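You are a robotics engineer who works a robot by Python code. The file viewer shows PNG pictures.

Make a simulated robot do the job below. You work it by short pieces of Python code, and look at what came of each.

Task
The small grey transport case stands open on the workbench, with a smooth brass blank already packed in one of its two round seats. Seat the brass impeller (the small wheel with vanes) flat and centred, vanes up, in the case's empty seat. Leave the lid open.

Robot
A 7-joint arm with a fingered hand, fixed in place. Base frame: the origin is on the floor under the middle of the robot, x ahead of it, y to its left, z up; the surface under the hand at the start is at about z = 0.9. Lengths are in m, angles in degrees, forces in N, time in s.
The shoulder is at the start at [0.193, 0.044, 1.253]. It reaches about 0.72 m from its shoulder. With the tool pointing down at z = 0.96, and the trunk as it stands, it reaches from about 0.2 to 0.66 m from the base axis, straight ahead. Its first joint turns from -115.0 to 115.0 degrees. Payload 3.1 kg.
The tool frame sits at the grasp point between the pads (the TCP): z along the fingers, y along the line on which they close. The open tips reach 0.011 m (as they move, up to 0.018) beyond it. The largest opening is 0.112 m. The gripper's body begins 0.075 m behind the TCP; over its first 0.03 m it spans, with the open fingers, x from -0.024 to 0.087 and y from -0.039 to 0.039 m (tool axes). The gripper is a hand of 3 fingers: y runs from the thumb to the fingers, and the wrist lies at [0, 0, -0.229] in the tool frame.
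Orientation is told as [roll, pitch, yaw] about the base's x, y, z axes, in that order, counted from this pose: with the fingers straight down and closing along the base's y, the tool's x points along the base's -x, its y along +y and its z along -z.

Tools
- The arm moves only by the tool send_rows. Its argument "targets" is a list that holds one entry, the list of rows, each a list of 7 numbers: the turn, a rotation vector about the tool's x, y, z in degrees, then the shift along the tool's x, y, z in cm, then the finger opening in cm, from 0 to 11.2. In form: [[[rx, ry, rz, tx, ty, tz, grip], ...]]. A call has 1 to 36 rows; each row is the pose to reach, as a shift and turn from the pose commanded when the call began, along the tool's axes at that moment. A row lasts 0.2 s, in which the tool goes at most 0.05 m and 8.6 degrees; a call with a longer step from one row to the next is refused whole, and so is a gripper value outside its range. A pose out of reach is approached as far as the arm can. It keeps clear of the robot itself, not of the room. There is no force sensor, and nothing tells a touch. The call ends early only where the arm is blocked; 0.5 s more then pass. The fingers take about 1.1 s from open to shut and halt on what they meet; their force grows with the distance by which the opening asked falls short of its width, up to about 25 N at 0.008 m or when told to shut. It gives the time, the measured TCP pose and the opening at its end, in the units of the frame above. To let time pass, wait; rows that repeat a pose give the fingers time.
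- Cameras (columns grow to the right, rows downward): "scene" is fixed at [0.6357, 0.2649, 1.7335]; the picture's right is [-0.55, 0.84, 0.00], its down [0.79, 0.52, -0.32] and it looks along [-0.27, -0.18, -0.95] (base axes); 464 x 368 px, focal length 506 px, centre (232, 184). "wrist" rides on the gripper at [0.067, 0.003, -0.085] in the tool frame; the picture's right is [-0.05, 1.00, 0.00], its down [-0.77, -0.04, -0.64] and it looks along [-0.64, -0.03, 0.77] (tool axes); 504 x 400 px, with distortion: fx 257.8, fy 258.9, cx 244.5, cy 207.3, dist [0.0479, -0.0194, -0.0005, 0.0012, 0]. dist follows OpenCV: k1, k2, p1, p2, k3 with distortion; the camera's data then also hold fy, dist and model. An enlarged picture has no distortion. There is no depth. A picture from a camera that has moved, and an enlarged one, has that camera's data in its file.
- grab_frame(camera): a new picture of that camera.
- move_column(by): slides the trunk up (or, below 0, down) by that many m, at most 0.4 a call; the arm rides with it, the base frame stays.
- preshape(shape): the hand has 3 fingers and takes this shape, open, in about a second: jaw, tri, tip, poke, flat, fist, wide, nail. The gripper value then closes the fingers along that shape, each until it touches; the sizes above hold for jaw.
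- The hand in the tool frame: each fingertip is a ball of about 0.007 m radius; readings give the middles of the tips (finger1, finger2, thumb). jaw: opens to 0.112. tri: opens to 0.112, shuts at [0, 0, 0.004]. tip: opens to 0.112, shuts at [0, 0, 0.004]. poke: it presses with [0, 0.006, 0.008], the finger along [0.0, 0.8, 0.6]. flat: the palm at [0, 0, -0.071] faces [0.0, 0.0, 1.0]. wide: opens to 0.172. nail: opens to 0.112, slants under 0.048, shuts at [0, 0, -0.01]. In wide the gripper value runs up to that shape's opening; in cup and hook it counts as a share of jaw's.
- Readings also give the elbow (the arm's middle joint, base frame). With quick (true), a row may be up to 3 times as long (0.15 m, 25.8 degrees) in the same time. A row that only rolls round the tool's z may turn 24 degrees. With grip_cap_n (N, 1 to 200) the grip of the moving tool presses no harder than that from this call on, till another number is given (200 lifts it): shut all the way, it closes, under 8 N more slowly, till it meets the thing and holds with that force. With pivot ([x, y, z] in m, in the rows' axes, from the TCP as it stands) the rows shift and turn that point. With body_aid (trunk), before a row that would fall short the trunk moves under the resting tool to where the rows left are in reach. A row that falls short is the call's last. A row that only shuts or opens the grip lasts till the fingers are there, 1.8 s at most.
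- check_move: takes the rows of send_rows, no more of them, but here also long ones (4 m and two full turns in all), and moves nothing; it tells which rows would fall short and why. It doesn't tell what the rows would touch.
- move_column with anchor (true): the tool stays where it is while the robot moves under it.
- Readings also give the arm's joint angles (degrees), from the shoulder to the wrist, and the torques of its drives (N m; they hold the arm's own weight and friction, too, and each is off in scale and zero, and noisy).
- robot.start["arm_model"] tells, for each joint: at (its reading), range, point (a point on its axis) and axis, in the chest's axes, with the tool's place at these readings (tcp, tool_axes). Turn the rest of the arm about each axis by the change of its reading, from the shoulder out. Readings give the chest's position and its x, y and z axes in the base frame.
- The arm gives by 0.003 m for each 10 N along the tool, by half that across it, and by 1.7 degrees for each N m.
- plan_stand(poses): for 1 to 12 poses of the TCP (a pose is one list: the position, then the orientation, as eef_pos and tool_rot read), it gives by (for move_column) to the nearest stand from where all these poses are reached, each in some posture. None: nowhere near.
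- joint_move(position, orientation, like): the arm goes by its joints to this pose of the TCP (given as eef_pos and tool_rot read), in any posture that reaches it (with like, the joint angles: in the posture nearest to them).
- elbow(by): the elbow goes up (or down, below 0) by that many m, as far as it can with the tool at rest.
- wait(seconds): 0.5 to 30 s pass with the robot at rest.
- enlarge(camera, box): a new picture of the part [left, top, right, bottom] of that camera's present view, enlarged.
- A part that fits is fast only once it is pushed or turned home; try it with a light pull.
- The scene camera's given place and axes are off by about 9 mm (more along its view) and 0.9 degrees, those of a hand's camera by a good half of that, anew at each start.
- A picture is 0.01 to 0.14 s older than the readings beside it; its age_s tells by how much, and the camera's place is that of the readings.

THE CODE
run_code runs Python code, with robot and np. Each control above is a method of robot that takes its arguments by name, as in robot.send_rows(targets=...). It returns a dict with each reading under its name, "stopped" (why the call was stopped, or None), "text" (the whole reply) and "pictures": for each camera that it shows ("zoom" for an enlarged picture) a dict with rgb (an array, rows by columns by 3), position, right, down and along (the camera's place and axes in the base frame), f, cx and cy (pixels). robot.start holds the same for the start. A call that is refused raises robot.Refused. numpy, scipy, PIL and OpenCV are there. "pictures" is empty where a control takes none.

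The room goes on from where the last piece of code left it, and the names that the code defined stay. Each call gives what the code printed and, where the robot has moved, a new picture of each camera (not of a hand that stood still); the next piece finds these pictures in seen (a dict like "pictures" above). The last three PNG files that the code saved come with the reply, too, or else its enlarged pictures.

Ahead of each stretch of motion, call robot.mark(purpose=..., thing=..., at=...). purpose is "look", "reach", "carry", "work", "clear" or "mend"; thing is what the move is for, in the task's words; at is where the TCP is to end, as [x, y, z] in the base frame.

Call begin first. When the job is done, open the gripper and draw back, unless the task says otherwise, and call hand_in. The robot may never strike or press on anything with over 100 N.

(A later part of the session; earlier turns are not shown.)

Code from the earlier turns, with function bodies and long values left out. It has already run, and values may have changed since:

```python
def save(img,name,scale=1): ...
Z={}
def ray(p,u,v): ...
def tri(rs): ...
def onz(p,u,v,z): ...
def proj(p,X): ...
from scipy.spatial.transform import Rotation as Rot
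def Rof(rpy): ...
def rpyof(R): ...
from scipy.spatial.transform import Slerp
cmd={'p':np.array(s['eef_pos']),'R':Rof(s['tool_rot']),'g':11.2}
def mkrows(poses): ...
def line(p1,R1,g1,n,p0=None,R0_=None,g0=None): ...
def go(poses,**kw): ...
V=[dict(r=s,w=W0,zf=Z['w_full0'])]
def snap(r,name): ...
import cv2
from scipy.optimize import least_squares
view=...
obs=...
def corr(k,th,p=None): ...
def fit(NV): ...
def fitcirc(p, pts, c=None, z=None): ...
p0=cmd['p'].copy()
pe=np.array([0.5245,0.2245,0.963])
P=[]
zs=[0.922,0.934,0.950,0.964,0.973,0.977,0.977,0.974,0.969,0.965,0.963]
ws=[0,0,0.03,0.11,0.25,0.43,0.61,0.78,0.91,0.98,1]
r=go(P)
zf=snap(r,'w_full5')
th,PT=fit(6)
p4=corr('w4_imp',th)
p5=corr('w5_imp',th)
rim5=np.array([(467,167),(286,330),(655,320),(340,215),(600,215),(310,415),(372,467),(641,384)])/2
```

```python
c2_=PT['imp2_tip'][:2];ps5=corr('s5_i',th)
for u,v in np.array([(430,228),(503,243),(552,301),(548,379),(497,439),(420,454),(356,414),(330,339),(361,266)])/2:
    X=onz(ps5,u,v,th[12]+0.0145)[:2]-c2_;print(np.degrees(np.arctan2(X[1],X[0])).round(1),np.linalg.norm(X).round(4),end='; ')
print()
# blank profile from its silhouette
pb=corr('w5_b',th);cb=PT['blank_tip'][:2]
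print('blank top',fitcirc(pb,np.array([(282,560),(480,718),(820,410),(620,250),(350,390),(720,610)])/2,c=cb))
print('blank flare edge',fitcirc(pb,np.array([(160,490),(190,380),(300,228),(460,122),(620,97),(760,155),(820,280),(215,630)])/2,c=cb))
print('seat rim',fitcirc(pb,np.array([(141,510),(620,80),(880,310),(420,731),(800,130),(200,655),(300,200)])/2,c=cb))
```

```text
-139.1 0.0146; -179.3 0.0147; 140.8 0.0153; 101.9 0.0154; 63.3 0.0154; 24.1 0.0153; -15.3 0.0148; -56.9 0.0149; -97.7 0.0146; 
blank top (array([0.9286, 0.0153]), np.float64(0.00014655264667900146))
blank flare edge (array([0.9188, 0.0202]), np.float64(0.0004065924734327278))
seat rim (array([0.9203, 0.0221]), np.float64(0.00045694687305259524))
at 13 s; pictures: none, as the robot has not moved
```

```python
robot.mark(purpose='mend',thing='brass impeller',at=[0.605,0.131,0.915])
Rg=Rof([2,0,57])
p0=cmd['p'].copy();pe=np.array([c2_[0]+0.0015,c2_[1]+0.002,0])
ws=[0.08,0.27,0.52,0.76,0.92,0.99,1,1,1,1]
zs=[0.964,0.965,0.964,0.959,0.951,0.941,0.930,0.922,0.918,0.918]
sl=Slerp([0,1],Rot.from_matrix([cmd['R'],Rg]))
P=[]
for i,(w,z) in enumerate(zip(ws,zs)):
    p=p0+(pe-p0)*w;p[2]=z
    P.append((p,sl(w).as_matrix(),min(4.8,1.6*(i+1))))
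r=go(P)
zf=snap(r,'w_full6');Z['w_full6']=zf;view['w_full6']=6
Z['w6_imp']=robot.enlarge(camera='wrist',box=[140,120,360,295])['pictures']['zoom'];view['w6_imp']=6
save(Z['w6_imp']['rgb'],'w6_imp.png',2)
print(proj(corr('w6_imp',th),PT['imp2_tip'])*2)
```

```text
time: 14.9
eef_pos: [0.6044, 0.1308, 0.9184]
tool_rot: [1.9, -0.2, 57.1]
opening: 0.0481
shape: jaw
fingertips: [[0.0101, 0.0318, 0.0038], [-0.0106, 0.0309, 0.0038], [-0.0007, -0.0322, 0.0048]]
joint angles: [4.4, -22.8, 63.0, 61.8, 1.9, 56.1, -129.9]
joint torques: [-0.84, 0.67, -9.07, -2.93, 0.07, -0.08, 0.03]
elbow: [0.4107, 0.0631, 1.2509]
joints allow a turn about the tool's z of: [310.0, -40.0]
trunk travel left (down, up): [-0.75, 0.24]
chest position: [0.0028, 0.0025, 1.1747]
chest axes: [[1.0, 0.0, -0.0023], [0.0, 1.0, -0.0016], [0.0023, 0.0016, 1.0]]
cmd [0.6067 0.1331 0.918 ] [ 2.  0. 57.]
[463.2315 358.9068]
at 15 s; pictures: scene, wrist, w_full6.png, w6_imp.png
```

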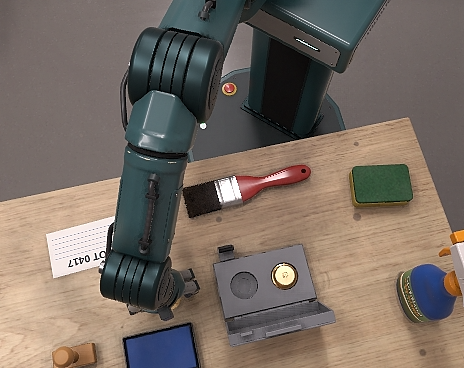

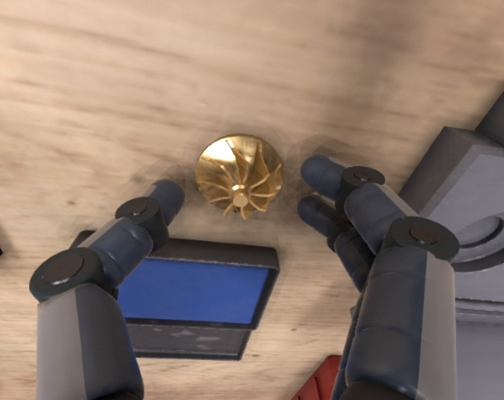

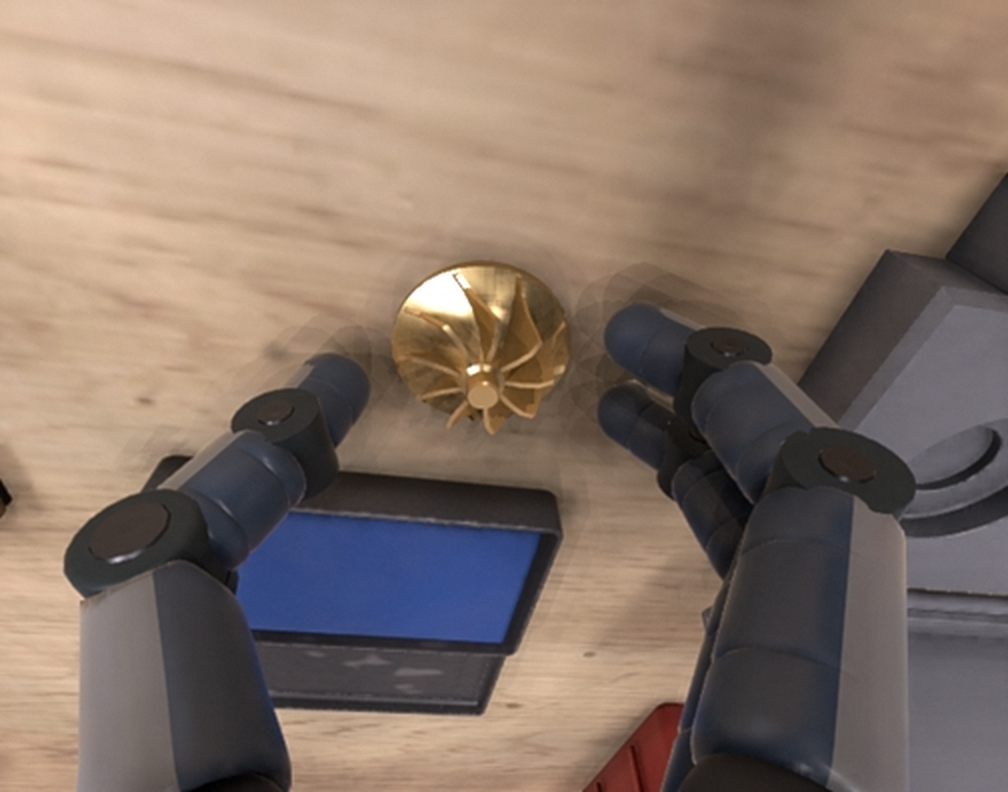

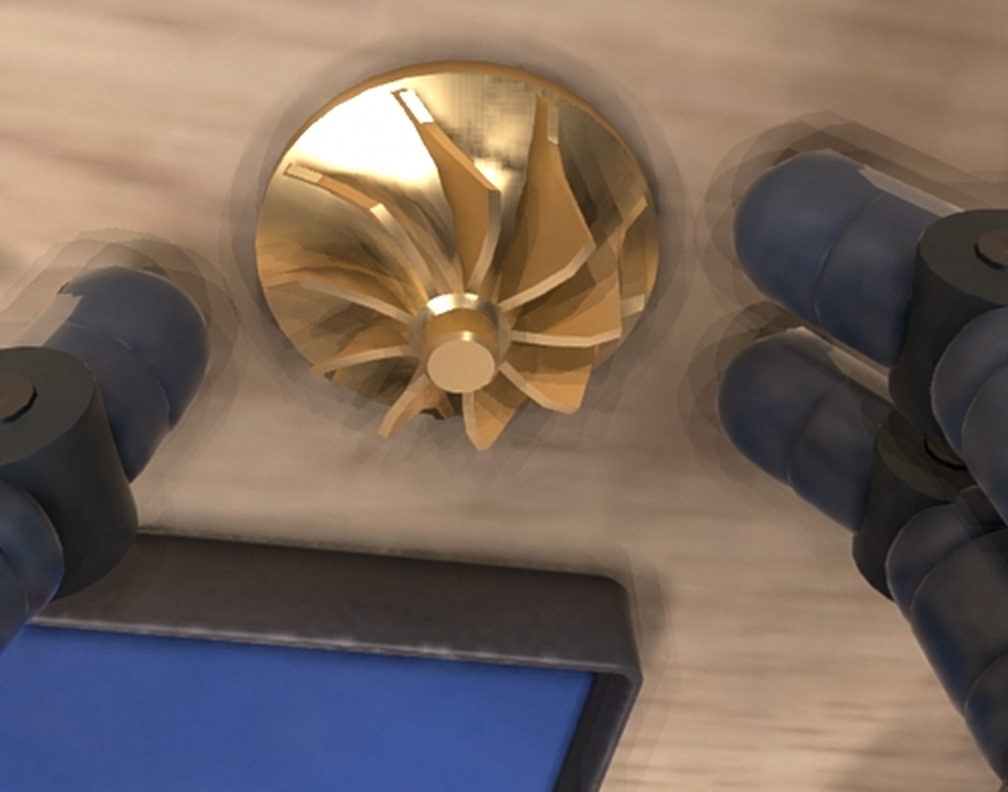

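```python
obs['imp2_tip'].append(('w6_imp',461/2,366/2))
obs['spot'].append(('w_full6',144/2,401/2))
th,PT=fit(7)
def imp_pose(k,vi,tip,rimtop,rimbot,vt):
    rr=V[vi]['r'];Rr=Rof(rr['tool_rot']);p=corr(k,th[:13])
    def res(x):
        out=list((onz(p,tip[0]/2,tip[1]/2,x[2]+0.0197)[:2]-x[:2])*2)
        for pts,h,rad in((rimtop,0.0026,0.0202),(rimbot,0,0.0201),(vt,0.0144,0.0151)):
            out+=[np.linalg.norm(onz(p,u/2,v/2,x[2]+h)[:2]-x[:2])-rad for u,v in pts]
        return out
    f=least_squares(res,np.array(rr['eef_pos'])-[0,0,0.018],x_scale=0.001)
    print(k,f.x,'base in tool',Rr.T@(f.x-rr['eef_pos']),np.abs(f.fun).max())
    return f.x
imp_pose('w3_imp',3,(470,392),[(279,275),(667,270),(470,111)],[(470,99),(380,119),(560,116)],[(321,315),(503,226),(598,282),(626,368),(585,435),(497,468),(400,456),(331,397)])
imp_pose('w4_imp',4,(479,399),[(278,255),(475,107)],[(475,94),(380,114),(570,112)],[(325,315),(517,226),(641,368),(502,477),(402,464)])
imp_pose('w6_imp',6,(461,366),[(256,240),(660,235),(460,72)],[(460,60),(370,81),(550,77)],[(302,283),(376,208),(495,191),(592,247),(620,337),(572,412),(483,449),(383,436),(312,371)])
```

```text
cost 15.289960114861955 scene [ 0.0036 -0.0034  0.0055] [0.2258 0.4115 0.6574] wrist [0.0006 0.0013 0.0009] [ 0.023   0.0157 -0.1174] table 0.9010347492115628 0.0014799566777258372
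imp_tip [0.6505 0.0949 0.9206] [0.0009 0.0008 0.0015] [[0.5, -1.4], [0.9, 0.6], [0.8, 0.5], [-0.3, -1.5], [-0.3, -0.1]]
vaneA [0.6524 0.0799 0.9164] [0.0011 0.0008 0.0019] [[-0.4, 0.1], [-0.7, 0.8], [0.5, -0.2]]
vaneB [0.6425 0.0818 0.9155] [0.0015 0.0008 0.0036] [[-0.7, -0.0], [0.3, 0.0]]
vaneC [0.636  0.0899 0.9154] [0.0009 0.0008 0.0019] [[0.0, -0.5], [0.3, -0.0], [-0.2, 0.0]]
card1 [ 0.6801 -0.0433  0.9011] [0.001  0.001  0.0015] [[0.1, -0.0], [-0.0, -0.1], [-0.1, 0.2]]
card2 [ 0.6295 -0.0998  0.901 ] [0.0011 0.0012 0.0015] [[-0.0, 0.0], [0.0, 0.0]]
card3 [ 0.5351 -0.0149  0.9011] [0.001  0.0012 0.0015] [[0.3, -1.1], [-0.2, 0.1]]
spot [0.6818 0.0955 0.901 ] [0.0009 0.0008 0.0015] [[-2.2, -1.1], [0.0, -0.4], [-0.2, 0.4], [-0.3, 0.1], [-0.2, 0.1], [0.3, 0.4], [0.2, -0.1]]
spot2 [0.528  0.0381 0.901 ] [0.001  0.0011 0.0015] [[-0.1, 0.8], [0.2, -0.2]]
spot3 [0.4526 0.1294 0.901 ] [0.001  0.001  0.0015] [[-0.2, 0.2], [0.2, 0.0]]
spot4 [0.8319 0.012  0.901 ] [0.0017 0.0012 0.0015] [[-0.1, 0.0], [-0.2, -0.5], [0.1, 0.4], [-0.0, -0.0]]
spot5 [0.9105 0.2088 0.9011] [0.0024 0.0015 0.0015] [[-0.1, 0.1], [0.2, -0.6]]
blank_tip [0.479  0.2717 0.9336] [0.001  0.0009 0.0014] [[0.2, -0.8], [0.9, 0.2], [-0.4, 0.1]]
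blank_top [0.4789 0.2716 0.9277] [0.001  0.0009 0.0018] [[-0.4, -0.5], [1.3, 0.2]]
seat [0.5258 0.225  0.9197] [0.0009 0.0009 0.0018] [[-0.4, -0.5], [1.6, 0.2]]
c2 [0.5238 0.1656 0.9198] [0.001  0.0009 0.002 ] [[0.7, 1.4], [-0.2, 2.3], [-0.0, -0.3]]
c3 [0.5862 0.2268 0.9181] [0.0009 0.001  0.0018] [[0.3, 0.3], [-1.0, -0.1]]
lid1 [0.5114 0.3627 1.0077] [0.0012 0.0009 0.0015] [[0.0, 0.0], [-0.0, -0.0]]
imp2_tip [0.6053 0.1316 0.9209] [0.0008 0.0009 0.0013] [[0.5, 0.7], [-0.2, -1.2], [-0.1, -0.1]]
c1 [0.4201 0.2695 0.9206] [0.0011 0.0011 0.0017] [[0.1, -0.1], [-0.2, 0.7]]
w3_imp [0.6494 0.0946 0.9016] base in tool [-0.0035 -0.0001  0.0201] 0.00040498086777130196
w4_imp [0.6496 0.0939 0.9021] base in tool [-0.0011  0.0017  0.0158] 0.00018139497162750554
w6_imp [0.6053 0.1311 0.9022] base in tool [-0.0007 -0.0011  0.0162] 0.0003228405406551244
at 15 s; pictures: none, as the robot has not moved
```

```python
R6=Rof(r['tool_rot'])
pg=cmd['p']+R6@np.array([-0.0005,-0.0018,0.0020])
P=[(pg,Rg,4.4),(pg,Rg,0.0)]
r=go(P,grip_cap_n=5)
zf=snap(r,'w_full7');Z['w_full7']=zf;view['w_full7']=7
Z['w7_imp']=robot.enlarge(camera='wrist',box=[140,120,360,295])['pictures']['zoom'];view['w7_imp']=7
save(Z['w7_imp']['rgb'],'w7_imp.png',2)
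```

```text
time: 16.5
eef_pos: [0.6068, 0.132, 0.9166]
tool_rot: [1.9, -0.2, 57.1]
opening: 0.0248
shape: jaw
fingertips: [[0.0107, 0.0202, 0.004], [-0.0099, 0.0189, 0.004], [0.0004, -0.0193, 0.0031]]
joint angles: [4.2, -22.4, 63.7, 60.9, 1.9, 56.3, -130.1]
joint torques: [-0.52, 0.66, -9.51, -2.98, 0.04, -0.01, 0.0]
elbow: [0.414, 0.0603, 1.2481]
joints allow a turn about the tool's z of: [310.0, -40.0]
trunk travel left (down, up): [-0.75, 0.24]
chest position: [0.0027, 0.0022, 1.1734]
chest axes: [[1.0, 0.0, -0.0024], [0.0, 1.0, -0.0016], [0.0024, 0.0016, 1.0]]
cmd [0.6085 0.1326 0.9159] [ 2.  0. 57.]
at 16 s; pictures: scene, wrist, w_full7.png, w7_imp.png
```

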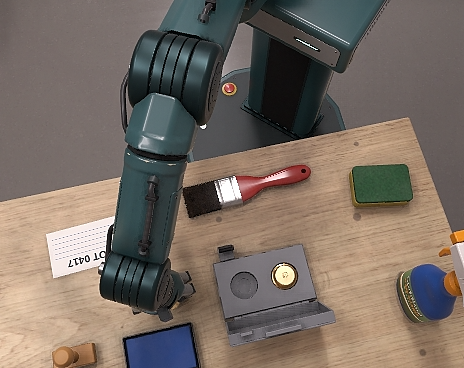

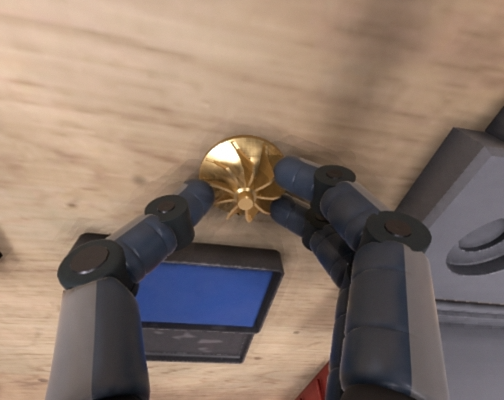

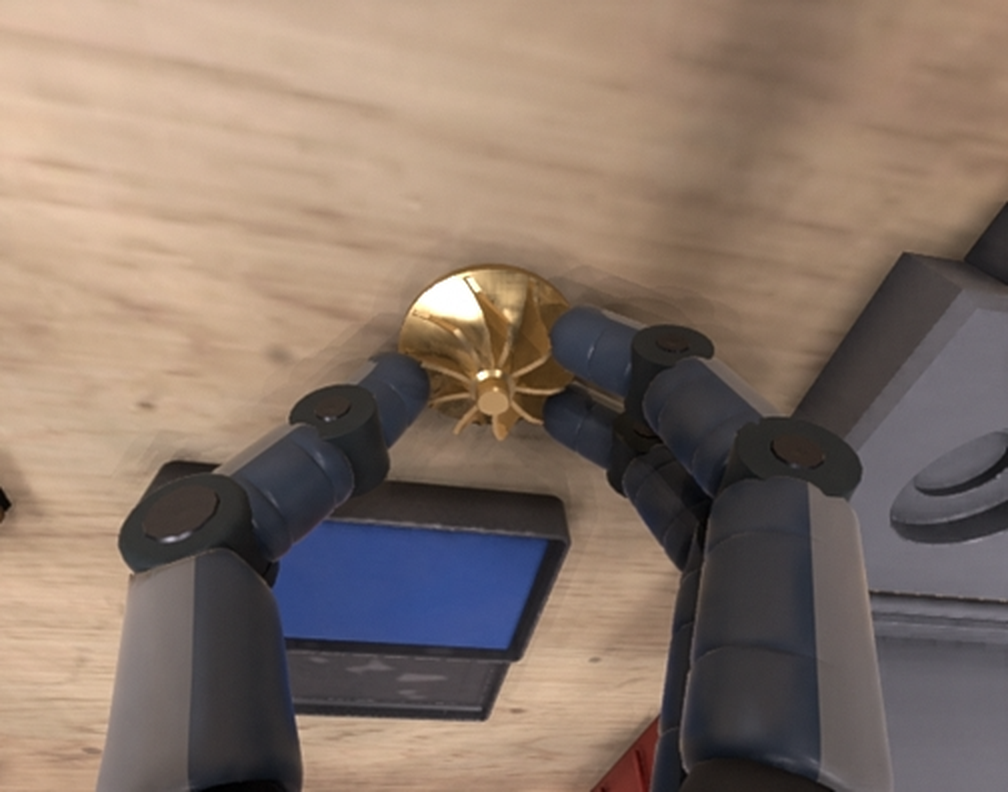

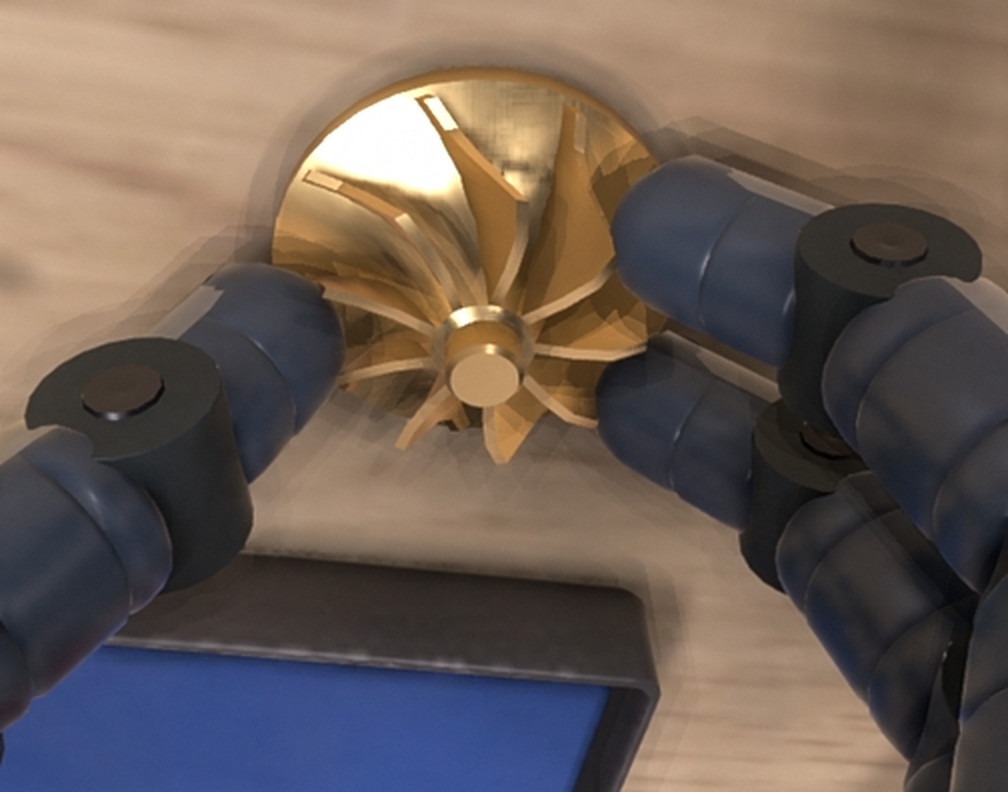

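```python
robot.mark(purpose='carry',thing='brass impeller',at=[0.526,0.225,0.929])
p0=cmd['p'].copy()
P=[(p0+[0,0,dz],Rg,0.0) for dz in (0.003,0.008)]
r=go(P)
Z['w8_imp']=robot.enlarge(camera='wrist',box=[140,120,360,295])['pictures']['zoom'];view['w8_imp']=8
V.append(dict(r=r))
save(Z['w8_imp']['rgb'],'w8_imp.png',2)
```

```text
time: 17.4
eef_pos: [0.6069, 0.1319, 0.9242]
tool_rot: [2.0, -0.3, 57.1]
opening: 0.0237
shape: jaw
fingertips: [[0.0107, 0.0202, 0.004], [-0.0101, 0.019, 0.005], [-0.0001, -0.0182, 0.0049]]
joint angles: [4.2, -22.4, 62.7, 61.1, 1.9, 57.1, -130.0]
joint torques: [-0.43, 0.57, -9.43, -3.34, 0.05, 0.06, -0.05]
elbow: [0.4142, 0.0588, 1.2541]
joints allow a turn about the tool's z of: [310.0, -40.0]
trunk travel left (down, up): [-0.75, 0.24]
chest position: [0.0027, 0.0023, 1.1735]
chest axes: [[1.0, 0.0, -0.0024], [0.0, 1.0, -0.0016], [0.0024, 0.0016, 1.0]]
cmd [0.6085 0.1326 0.9239] [ 2.  0. 57.]
at 17 s; pictures: scene, wrist, w8_imp.png
```

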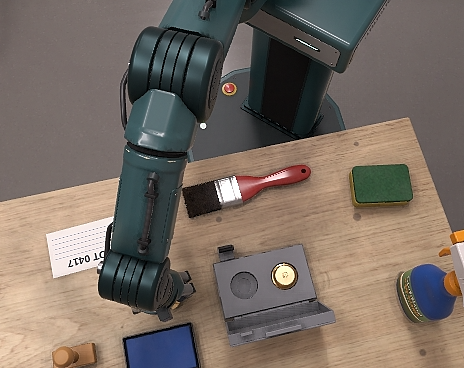

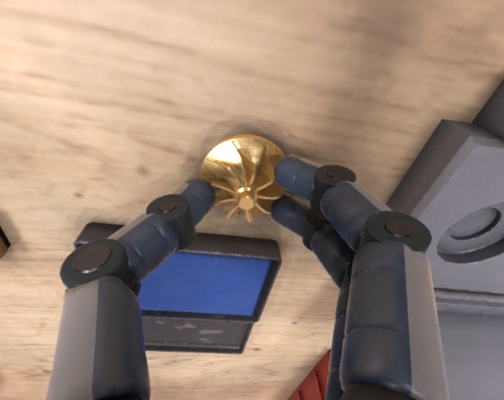

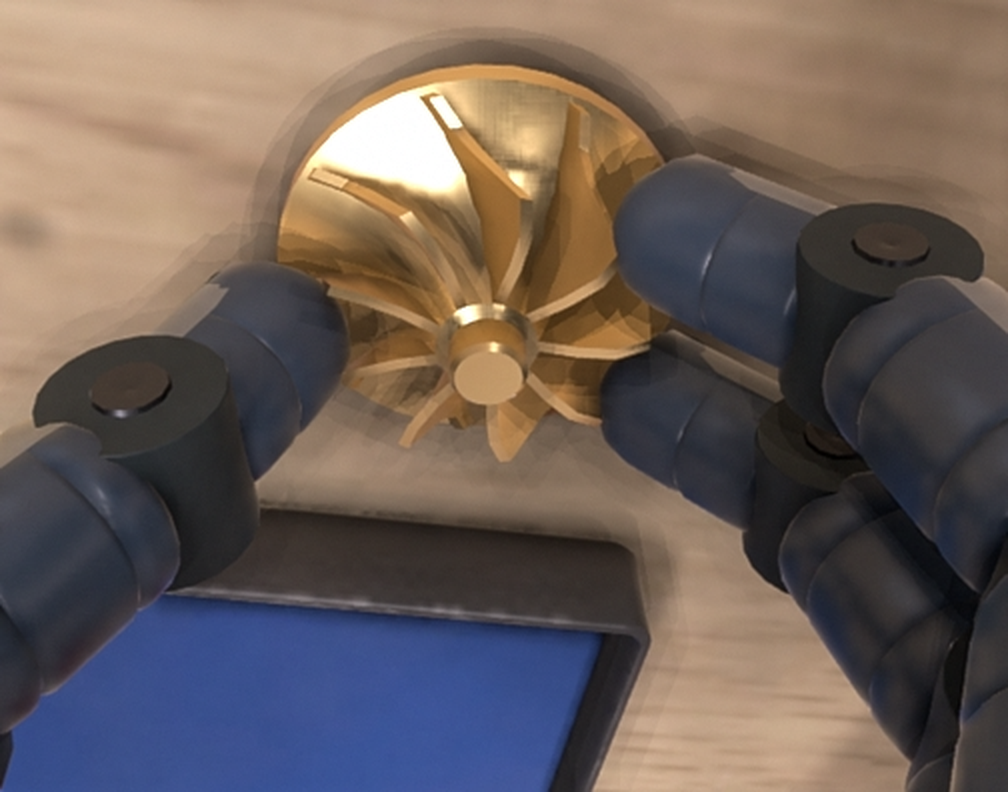

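```python
import time
def shift(a,b,box):
    l,t,rr,bb=box
    A=cv2.cvtColor(a,cv2.COLOR_RGB2GRAY).astype(np.float32);B=cv2.cvtColor(b,cv2.COLOR_RGB2GRAY).astype(np.float32)
    M=np.array([[1,0,l],[0,1,t]],np.float32)
    cc,M=cv2.findTransformECC(A[t:bb,l:rr],B,M,cv2.MOTION_TRANSLATION,(3,100,1e-6))
    return M[:,2]-[l,t],cc
box=(200,140,290,215)
print(shift(Z['w7_imp']['rgb'],Z['w8_imp']['rgb'],box))
for i in range(2):
    e=robot.enlarge(camera='wrist',box=[140,120,360,295])
    print(e.get('time'),e['text'][:80],shift(Z['w8_imp']['rgb'],e['pictures']['zoom']['rgb'],box))
    if i==0: time.sleep(1.0)
save(e['pictures']['zoom']['rgb'],'w8b.png',2)
```

```text
(array([ 1.9416, -0.9684]), 0.9715536900069812)
None 2.28 times; it has an f, cx and cy of its own (array([-0.0109, -0.0034]), 0.9996534280403359)
None 2.28 times; it has an f, cx and cy of its own (array([-0.0136, -0.0071]), 0.9996381299586429)
at 17 s; pictures: w8b.png
```

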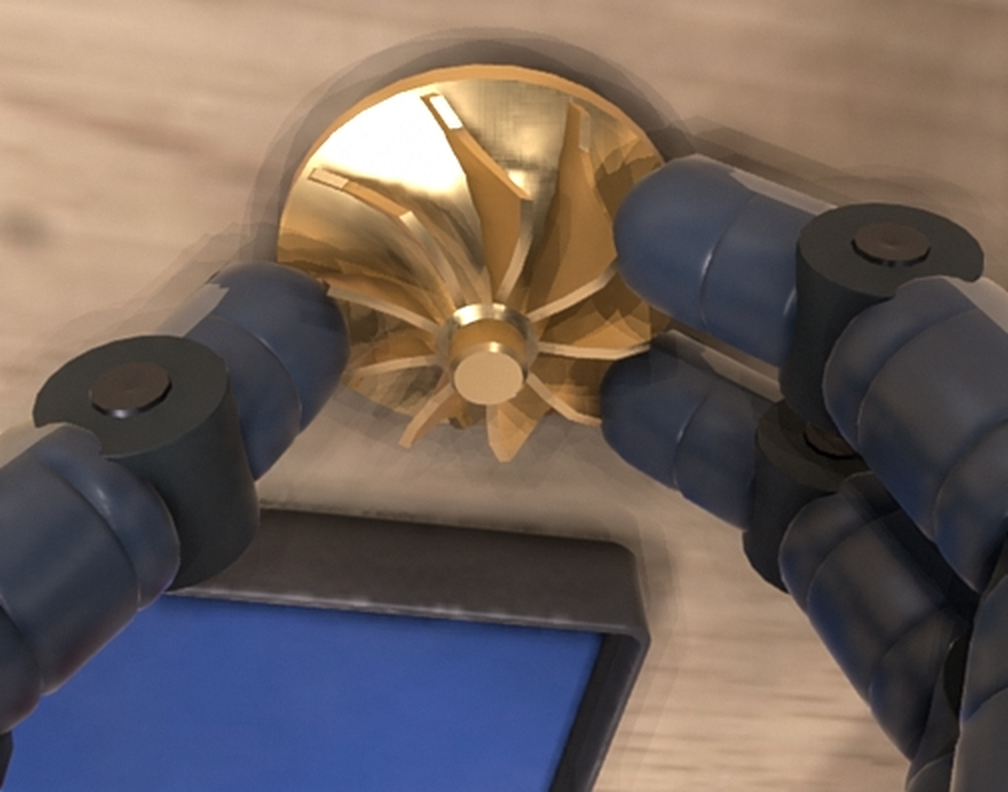

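```python
r=robot.wait(seconds=1.0)
print(r['text'])
e=robot.enlarge(camera='wrist',box=[140,120,360,295])['pictures']['zoom']
print(shift(Z['w8_imp']['rgb'],e['rgb'],box))
Z['w9_imp']=e;V.append(dict(r=r));view['w9_imp']=9
save(e['rgb'],'w9.png',2)
```

```text
time: 18.4
eef_pos: [0.6067, 0.1315, 0.9246]
tool_rot: [1.9, -0.2, 57.2]
opening: 0.024
shape: jaw
fingertips: [[0.0107, 0.0202, 0.004], [-0.011, 0.019, 0.004], [-0.0001, -0.0182, 0.0049]]
joint angles: [4.3, -22.5, 62.5, 61.2, 1.9, 57.1, -130.0]
joint torques: [-0.41, 0.5, -9.32, -3.18, 0.07, 0.05, -0.03]
elbow: [0.4142, 0.0588, 1.2541]
trunk travel left (down, up): [-0.75, 0.24]
chest position: [0.0027, 0.0022, 1.1735]
chest axes: [[1.0, 0.0, -0.0023], [0.0, 1.0, -0.0016], [0.0023, 0.0016, 1.0]]
(array([-0.6307, -0.0507]), 0.980207735402386)
at 18 s; pictures: scene, wrist, w9.png
```

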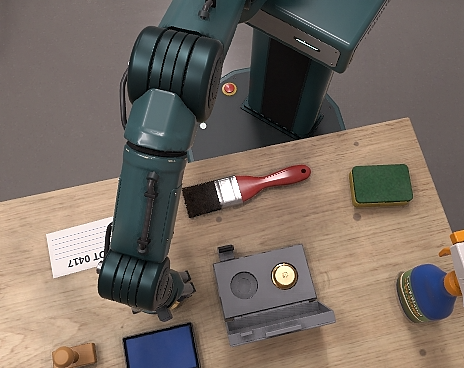

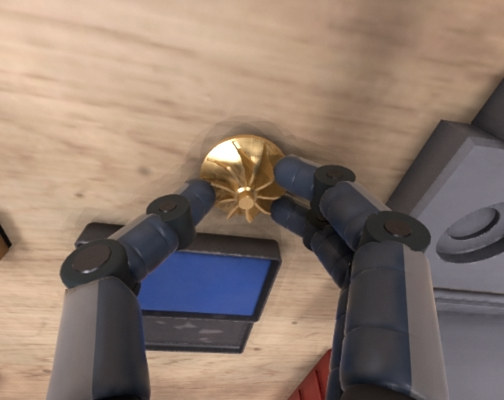

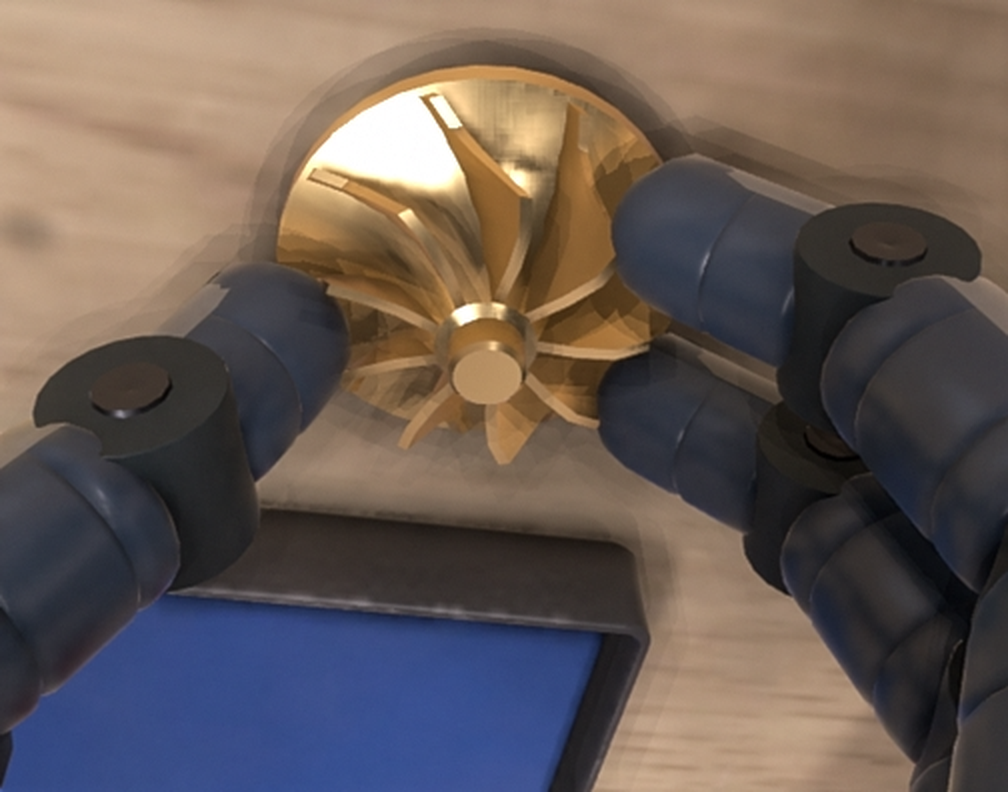

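```python
X=imp_pose('w9_imp',9,(487,377),[(278,235),(485,79)],[(485,65),(390,85),(580,84)],[(326,287),(404,212),(526,197),(648,348),(503,463),(404,446)])
bt=Rof(r['tool_rot']).T@(X-r['eef_pos'])
seat=np.array([0.5258,0.2248,0.920])
off=cmd['p']-np.array([0.6068,0.1317,0.9244]);print(off)
pe=seat+[0,0,0.015]-Rg@bt+np.array([0.001,0.0015,0.0005]);print(pe)
p0=cmd['p'].copy()
n=11
P=[]
for i in range(1,n+1):
    u=np.clip((i-1)/(n-1),0,1);w=0.5-0.5*np.cos(np.pi*u)
    uz=min(1,i/5);wz=0.5-0.5*np.cos(np.pi*uz)
    p=p0+(pe-p0)*w;p[2]=p0[2]+(pe[2]-p0[2])*wz
    P.append((p,Rg,0.0))
r=go(P)
zf=snap(r,'w_full10');Z['w_full10']=zf;view['w_full10']=10
Z['w10_imp']=robot.enlarge(camera='wrist',box=[160,100,330,235])['pictures']['zoom'];view['w10_imp']=10
save(Z['w10_imp']['rgb'],'w10_imp.png',2)
```

```text
w9_imp [0.6044 0.1319 0.9094] base in tool [0.0009 0.0016 0.0152] 0.00027798708841795736
[ 0.0017  0.0009 -0.0005]
[0.5291 0.2259 0.9507]
time: 20.8
eef_pos: [0.5281, 0.2249, 0.9512]
tool_rot: [1.8, -0.1, 57.1]
opening: 0.024
shape: jaw
fingertips: [[0.0107, 0.0202, 0.004], [-0.011, 0.019, 0.004], [-0.0001, -0.0182, 0.0049]]
joint angles: [0.8, -34.5, 49.9, 80.0, 2.3, 50.6, -114.9]
joint torques: [-0.77, 0.93, -8.72, -3.38, 0.06, 0.11, -0.01]
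elbow: [0.368, 0.1114, 1.3017]
joints allow a turn about the tool's z of: [300.0, -60.0]
trunk travel left (down, up): [-0.75, 0.24]
chest position: [0.0032, 0.003, 1.174]
chest axes: [[1.0, 0.0, -0.002], [0.0, 1.0, -0.002], [0.002, 0.002, 1.0]]
cmd [0.5291 0.2259 0.9507] [ 2.  0. 57.]
at 21 s; pictures: scene, wrist, w_full10.png, w10_imp.png
```

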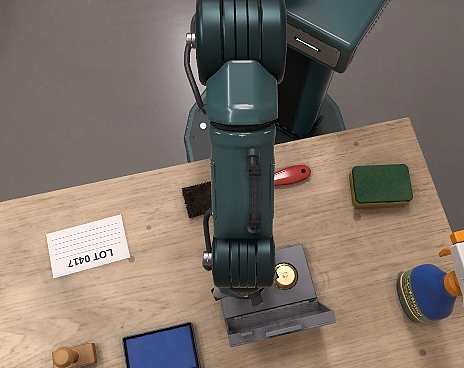

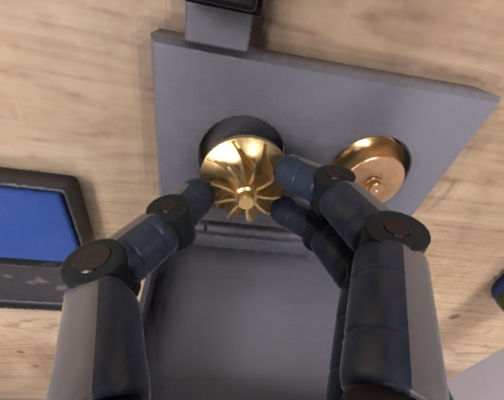

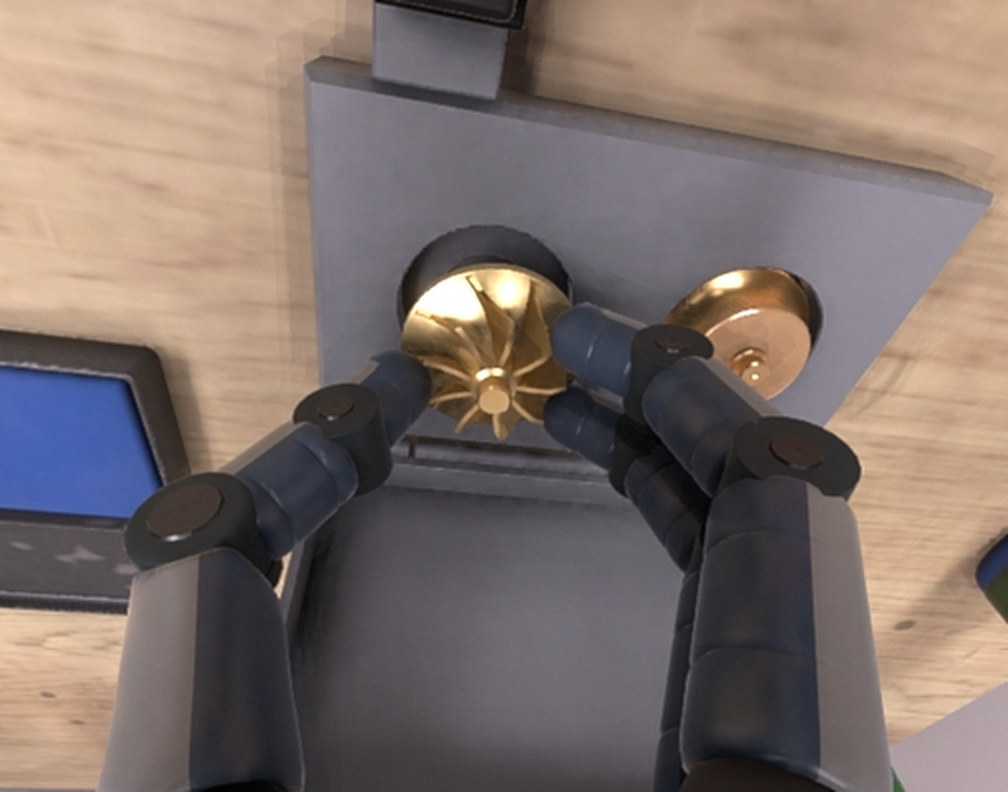

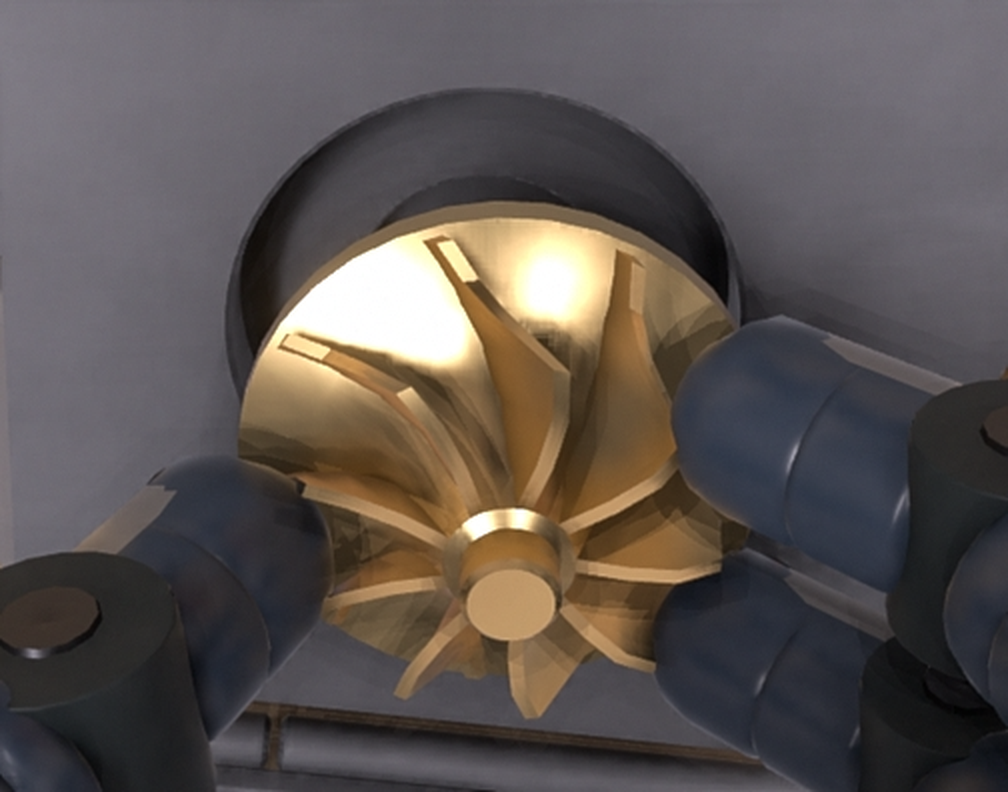

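```python
X=imp_pose('w10_imp',10,(511,604),[(238,430),(505,217)],[(500,201),(380,228),(630,229),(290,295),(710,290)],[(301,486),(405,392),(562,373),(720,568),(532,717),(400,696),(326,606)])
p10=corr('w10_imp',th[:13])
rim=np.array([(490,86),(225,320),(745,300),(280,180),(380,107),(600,110),(690,182),(240,400)])/2
for z in (0.918,0.919,0.920,0.921,0.922):
    x,e=fitcirc(p10,rim,z=z);print(z,x,e,'offset',x[:2]-X[:2])
pf=corr('w_full10',th[:13])
for n,uv in(('c2',(309,79)),('c1',(991,201)),('blank_tip',(755,377))):
    print(n,PT[n],onz(pf,uv[0]/2,uv[1]/2,PT[n][2]))
```

```text
w10_imp [0.5249 0.2262 0.9352] base in tool [0.0007 0.0029 0.0161] 0.001257516888736392
0.918 [0.526  0.2261 0.0224] 0.00029919063791405964 offset [ 0.0012 -0.    ]
0.919 [0.5257 0.2257 0.0222] 0.00029665118852957237 offset [ 0.0009 -0.0005]
0.92 [0.5254 0.2252 0.022 ] 0.00029411173915267624 offset [ 0.0006 -0.001 ]
0.921 [0.5251 0.2247 0.0218] 0.0002915722897712976 offset [ 0.0002 -0.0014]
0.922 [0.5248 0.2243 0.0216] 0.0002890328403826886 offset [-0.0001 -0.0019]
c2 [0.5238 0.1656 0.9198] [0.5234 0.1658 0.9198]
c1 [0.4201 0.2695 0.9206] [0.4189 0.2692 0.9206]
blank_tip [0.479  0.2717 0.9336] [0.4784 0.273  0.9336]
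at 21 s; pictures: none, as the robot has not moved
```

```python
def circ3(c,n,rad,h,N=120):
    a=np.cross(n,[1,0,0]);a/=np.linalg.norm(a);b=np.cross(n,a);t=np.linspace(0,2*np.pi,N)
    return c+n*h+rad*(np.outer(np.cos(t),a)+np.outer(np.sin(t),b))
def onplane(p,u,v,c,n):
    o,d=ray(p,u,v);return o+d*((c-o)@n)/(d@n)
def imp_pose2(k,vi,tip,rimtop,rimbot,vt):
    rr=V[vi]['r'];Rr=Rof(rr['tool_rot']);p=corr(k,th[:13])
    def un(x): n=np.array([x[3],x[4],1]);return x[:3],n/np.linalg.norm(n)
    def res(x):
        c,n=un(x)
        out=list((onplane(p,tip[0]/2,tip[1]/2,c+n*0.0197,n)-c-n*0.0197)[:2]*2)
        for pts,h,rad in((rimtop,0.0026,0.0202),(rimbot,0,0.0201),(vt,0.0144,0.0151)):
            out+=[np.linalg.norm(onplane(p,u/2,v/2,c+n*h,n)-c-n*h)-rad for u,v in pts]
        return out
    f=least_squares(res,np.r_[np.array(rr['eef_pos'])-[0,0,0.018],0,0],x_scale=[.001,.001,.001,.05,.05],loss='soft_l1',f_scale=0.0002)
    c,n=un(f.x);print(k,c,'tilt',np.degrees(f.x[3:]),'base in tool',Rr.T@(c-rr['eef_pos']),np.round(f.fun*1000,2))
    return c,n
imp_pose2('w9_imp',9,(487,377),[(278,235),(485,79)],[(485,65),(390,85),(580,84)],[(326,287),(404,212),(526,197),(648,348),(503,463),(404,446)])
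imp_pose2('w6_imp',6,(461,366),[(256,240),(660,235),(460,72)],[(460,60),(370,81),(550,77)],[(302,283),(376,208),(495,191),(592,247),(620,337),(572,412),(483,449),(383,436),(312,371)])
cI,nI=imp_pose2('w10_imp',10,(511,604),[(238,430),(505,217)],[(500,201),(380,228),(630,229),(290,295),(710,290)],[(301,486),(405,392),(562,373),(720,568),(532,717),(400,696),(326,606)])
im=cv2.resize(Z['w10_imp']['rgb'],None,fx=2,fy=2,interpolation=cv2.INTER_CUBIC)
for cc,nn,rad,h,col in((cI,nI,.0201,0,(255,0,0)),(cI,nI,.0151,.0144,(0,255,0)),(np.array([.5254,.2252,.92]),np.array([0,0,1.]),.022,0,(0,255,255)),(np.array([cI[0],cI[1],.92]),np.array([0,0,1.]),.0201,0,(255,255,0))):
    cv2.polylines(im,[np.array([proj(p10,q)*2 for q in circ3(cc,nn,rad,h)]).astype(np.int32)],False,col,1)
save(im,'ov.png')
```

```text
w9_imp [0.6042 0.1321 0.9096] tilt [ 0.4835 -1.0018] base in tool [0.0009 0.0019 0.0151] [-0.02  0.08  0.02 -0.27 -0.01  0.    0.14  0.13  0.02  0.07 -0.16  0.09
 -0.13]
w6_imp [0.6051 0.1311 0.9022] tilt [ 0.6235 -0.0383] base in tool [-0.0006 -0.001   0.0162] [-0.06  0.01  0.07  0.06 -0.02  0.06 -0.23  0.25  0.13 -0.06  0.02 -0.27
 -0.05 -0.11  0.05  0.11 -0.2 ]
w10_imp [0.5249 0.2261 0.9355] tilt [-0.3489 -0.763 ] base in tool [0.0007 0.0029 0.0157] [-0.03 -0.   -0.06 -0.09  0.05  0.09 -0.01  0.15 -0.08  0.28 -0.08 -0.05
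 -0.    0.11 -0.   -1.42]
at 21 s; pictures: ov.png
```

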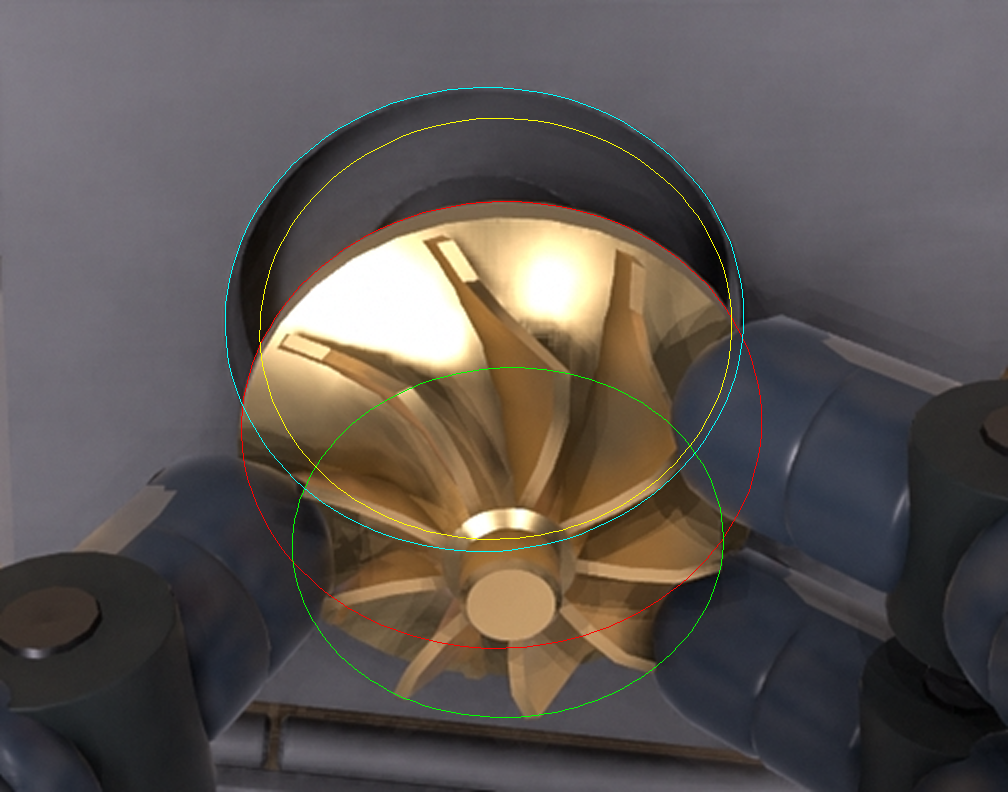

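```python
p0=cmd['p'].copy()
d=np.array([0.0005,-0.0009,0])
P=[(p0+d+[0,0,-0.005],Rg,0.0),(p0+d+[0,0,-0.0105],Rg,0.0),(p0+d+[0,0,-0.0135],Rg,0.0)]
r=go(P)
V.append(dict(r=r))
Z['w11_imp']=robot.enlarge(camera='wrist',box=[160,100,330,235])['pictures']['zoom'];view['w11_imp']=11
save(Z['w11_imp']['rgb'],'w11_imp.png',2)
print(shift(Z['w10_imp']['rgb'],Z['w11_imp']['rgb'],(200,220,310,330)))
```

```text
time: 21.7
eef_pos: [0.5275, 0.2244, 0.9375]
tool_rot: [1.9, -0.2, 57.1]
opening: 0.024
shape: jaw
fingertips: [[0.0107, 0.0202, 0.004], [-0.011, 0.019, 0.004], [-0.0001, -0.0182, 0.0049]]
joint angles: [1.1, -34.5, 51.7, 80.3, 2.4, 48.5, -115.3]
joint torques: [-0.08, 0.2, -8.58, -2.82, 0.06, -0.05, -0.02]
elbow: [0.37, 0.1098, 1.2888]
joints allow a turn about the tool's z of: [300.0, -60.0]
trunk travel left (down, up): [-0.75, 0.24]
chest position: [0.0033, 0.003, 1.174]
chest axes: [[1.0, 0.0, -0.0021], [0.0, 1.0, -0.0021], [0.0021, 0.0021, 1.0]]
cmd [0.5296 0.225  0.9372] [ 2.  0. 57.]
(array([ 0.0152, -0.0164]), 0.9935683463781357)
at 22 s; pictures: scene, wrist, w11_imp.png
```

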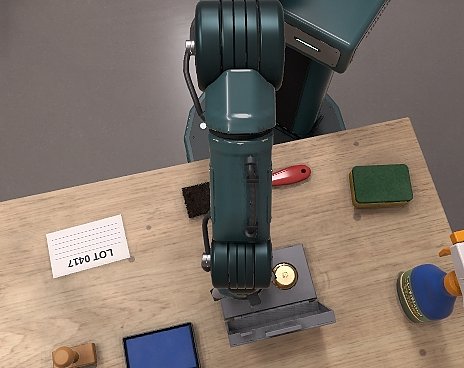

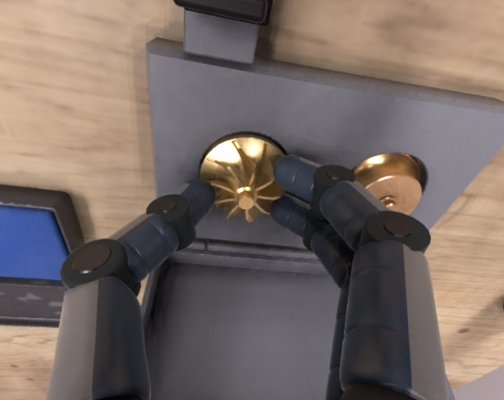

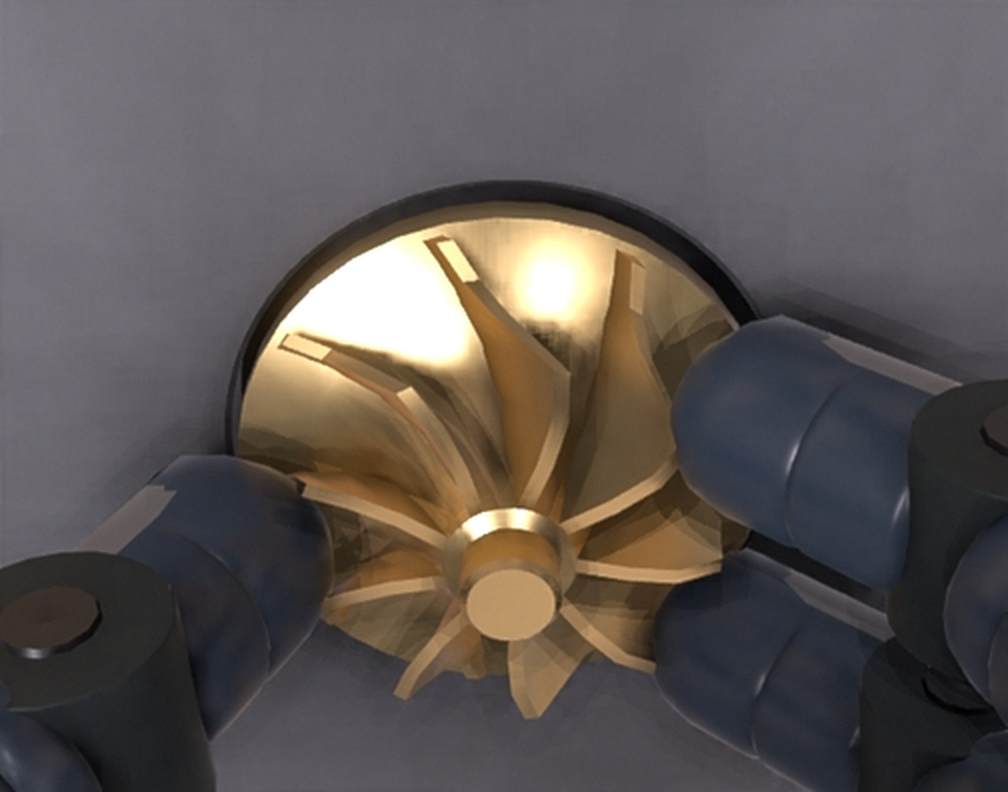

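```python
cI,nI=imp_pose2('w11_imp',11,(511,604),[(238,430),(505,217)],[(500,201),(380,228),(630,229),(290,295),(710,290)],[(301,486),(405,392),(562,373),(720,568),(532,717),(400,696)])
p11=corr('w11_imp',th[:13])
rim=np.array([(510,179),(224,430),(240,350),(300,262),(400,198),(620,198),(700,247),(758,315)])/2
for z in (0.918,0.919,0.920,0.921,0.922):
    x,e=fitcirc(p11,rim,z=z);print(z,x,round(e,5),'offset',x[:2]-cI[:2])
```

```text
w11_imp [0.5257 0.2251 0.9219] tilt [-0.3012 -0.7045] base in tool [0.0004 0.0014 0.0156] [-0.08 -0.01 -0.12 -0.1   0.04  0.06 -0.    0.11 -0.06  0.25 -0.09 -0.05
  0.01  0.09 -0.05]
0.918 [0.5266 0.2271 0.0223] 0.00013 offset [0.0009 0.002 ]
0.919 [0.5263 0.2266 0.0221] 0.00013 offset [0.0006 0.0015]
0.92 [0.526  0.2261 0.0219] 0.00013 offset [0.0003 0.0009]
0.921 [0.5256 0.2255 0.0217] 0.00013 offset [-0.0001  0.0004]
0.922 [0.5253 0.225  0.0215] 0.00013 offset [-0.0004 -0.0001]
at 22 s; pictures: none, as the robot has not moved
```

```python
p0=cmd['p'].copy()
d=np.array([0.0003,0.0007,0])
P=[(p0+d+[0,0,-0.001],Rg,0.0),(p0+d+[0,0,-0.0042],Rg,0.0),(p0+d+[0,0,-0.0068],Rg,0.0)]
r=go(P)
V.append(dict(r=r))
Z['w12_imp']=robot.enlarge(camera='wrist',box=[160,100,330,235])['pictures']['zoom'];view['w12_imp']=12
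save(Z['w12_imp']['rgb'],'w12_imp.png',2)
print(shift(Z['w11_imp']['rgb'],Z['w12_imp']['rgb'],(200,220,310,330)))
```

```text
time: 22.6
eef_pos: [0.5274, 0.2235, 0.932]
tool_rot: [1.7, -0.3, 57.1]
opening: 0.0244
shape: jaw
fingertips: [[0.0107, 0.0202, 0.004], [-0.011, 0.019, 0.004], [0.0002, -0.0179, 0.0028]]
joint angles: [0.9, -34.4, 52.6, 79.9, 2.3, 47.9, -115.2]
joint torques: [-1.18, 1.01, -6.93, -2.2, 0.09, 0.27, 0.08]
elbow: [0.3725, 0.1134, 1.2895]
joints allow a turn about the tool's z of: [300.0, -60.0]
trunk travel left (down, up): [-0.75, 0.24]
chest position: [0.0028, 0.0027, 1.1741]
chest axes: [[1.0, 0.0, -0.0016], [0.0, 1.0, -0.0018], [0.0016, 0.0018, 1.0]]
cmd [0.5299 0.2257 0.9304] [ 2.  0. 57.]
(array([0.7718, 0.2509]), 0.9956388821037971)
at 23 s; pictures: scene, wrist, w12_imp.png
```

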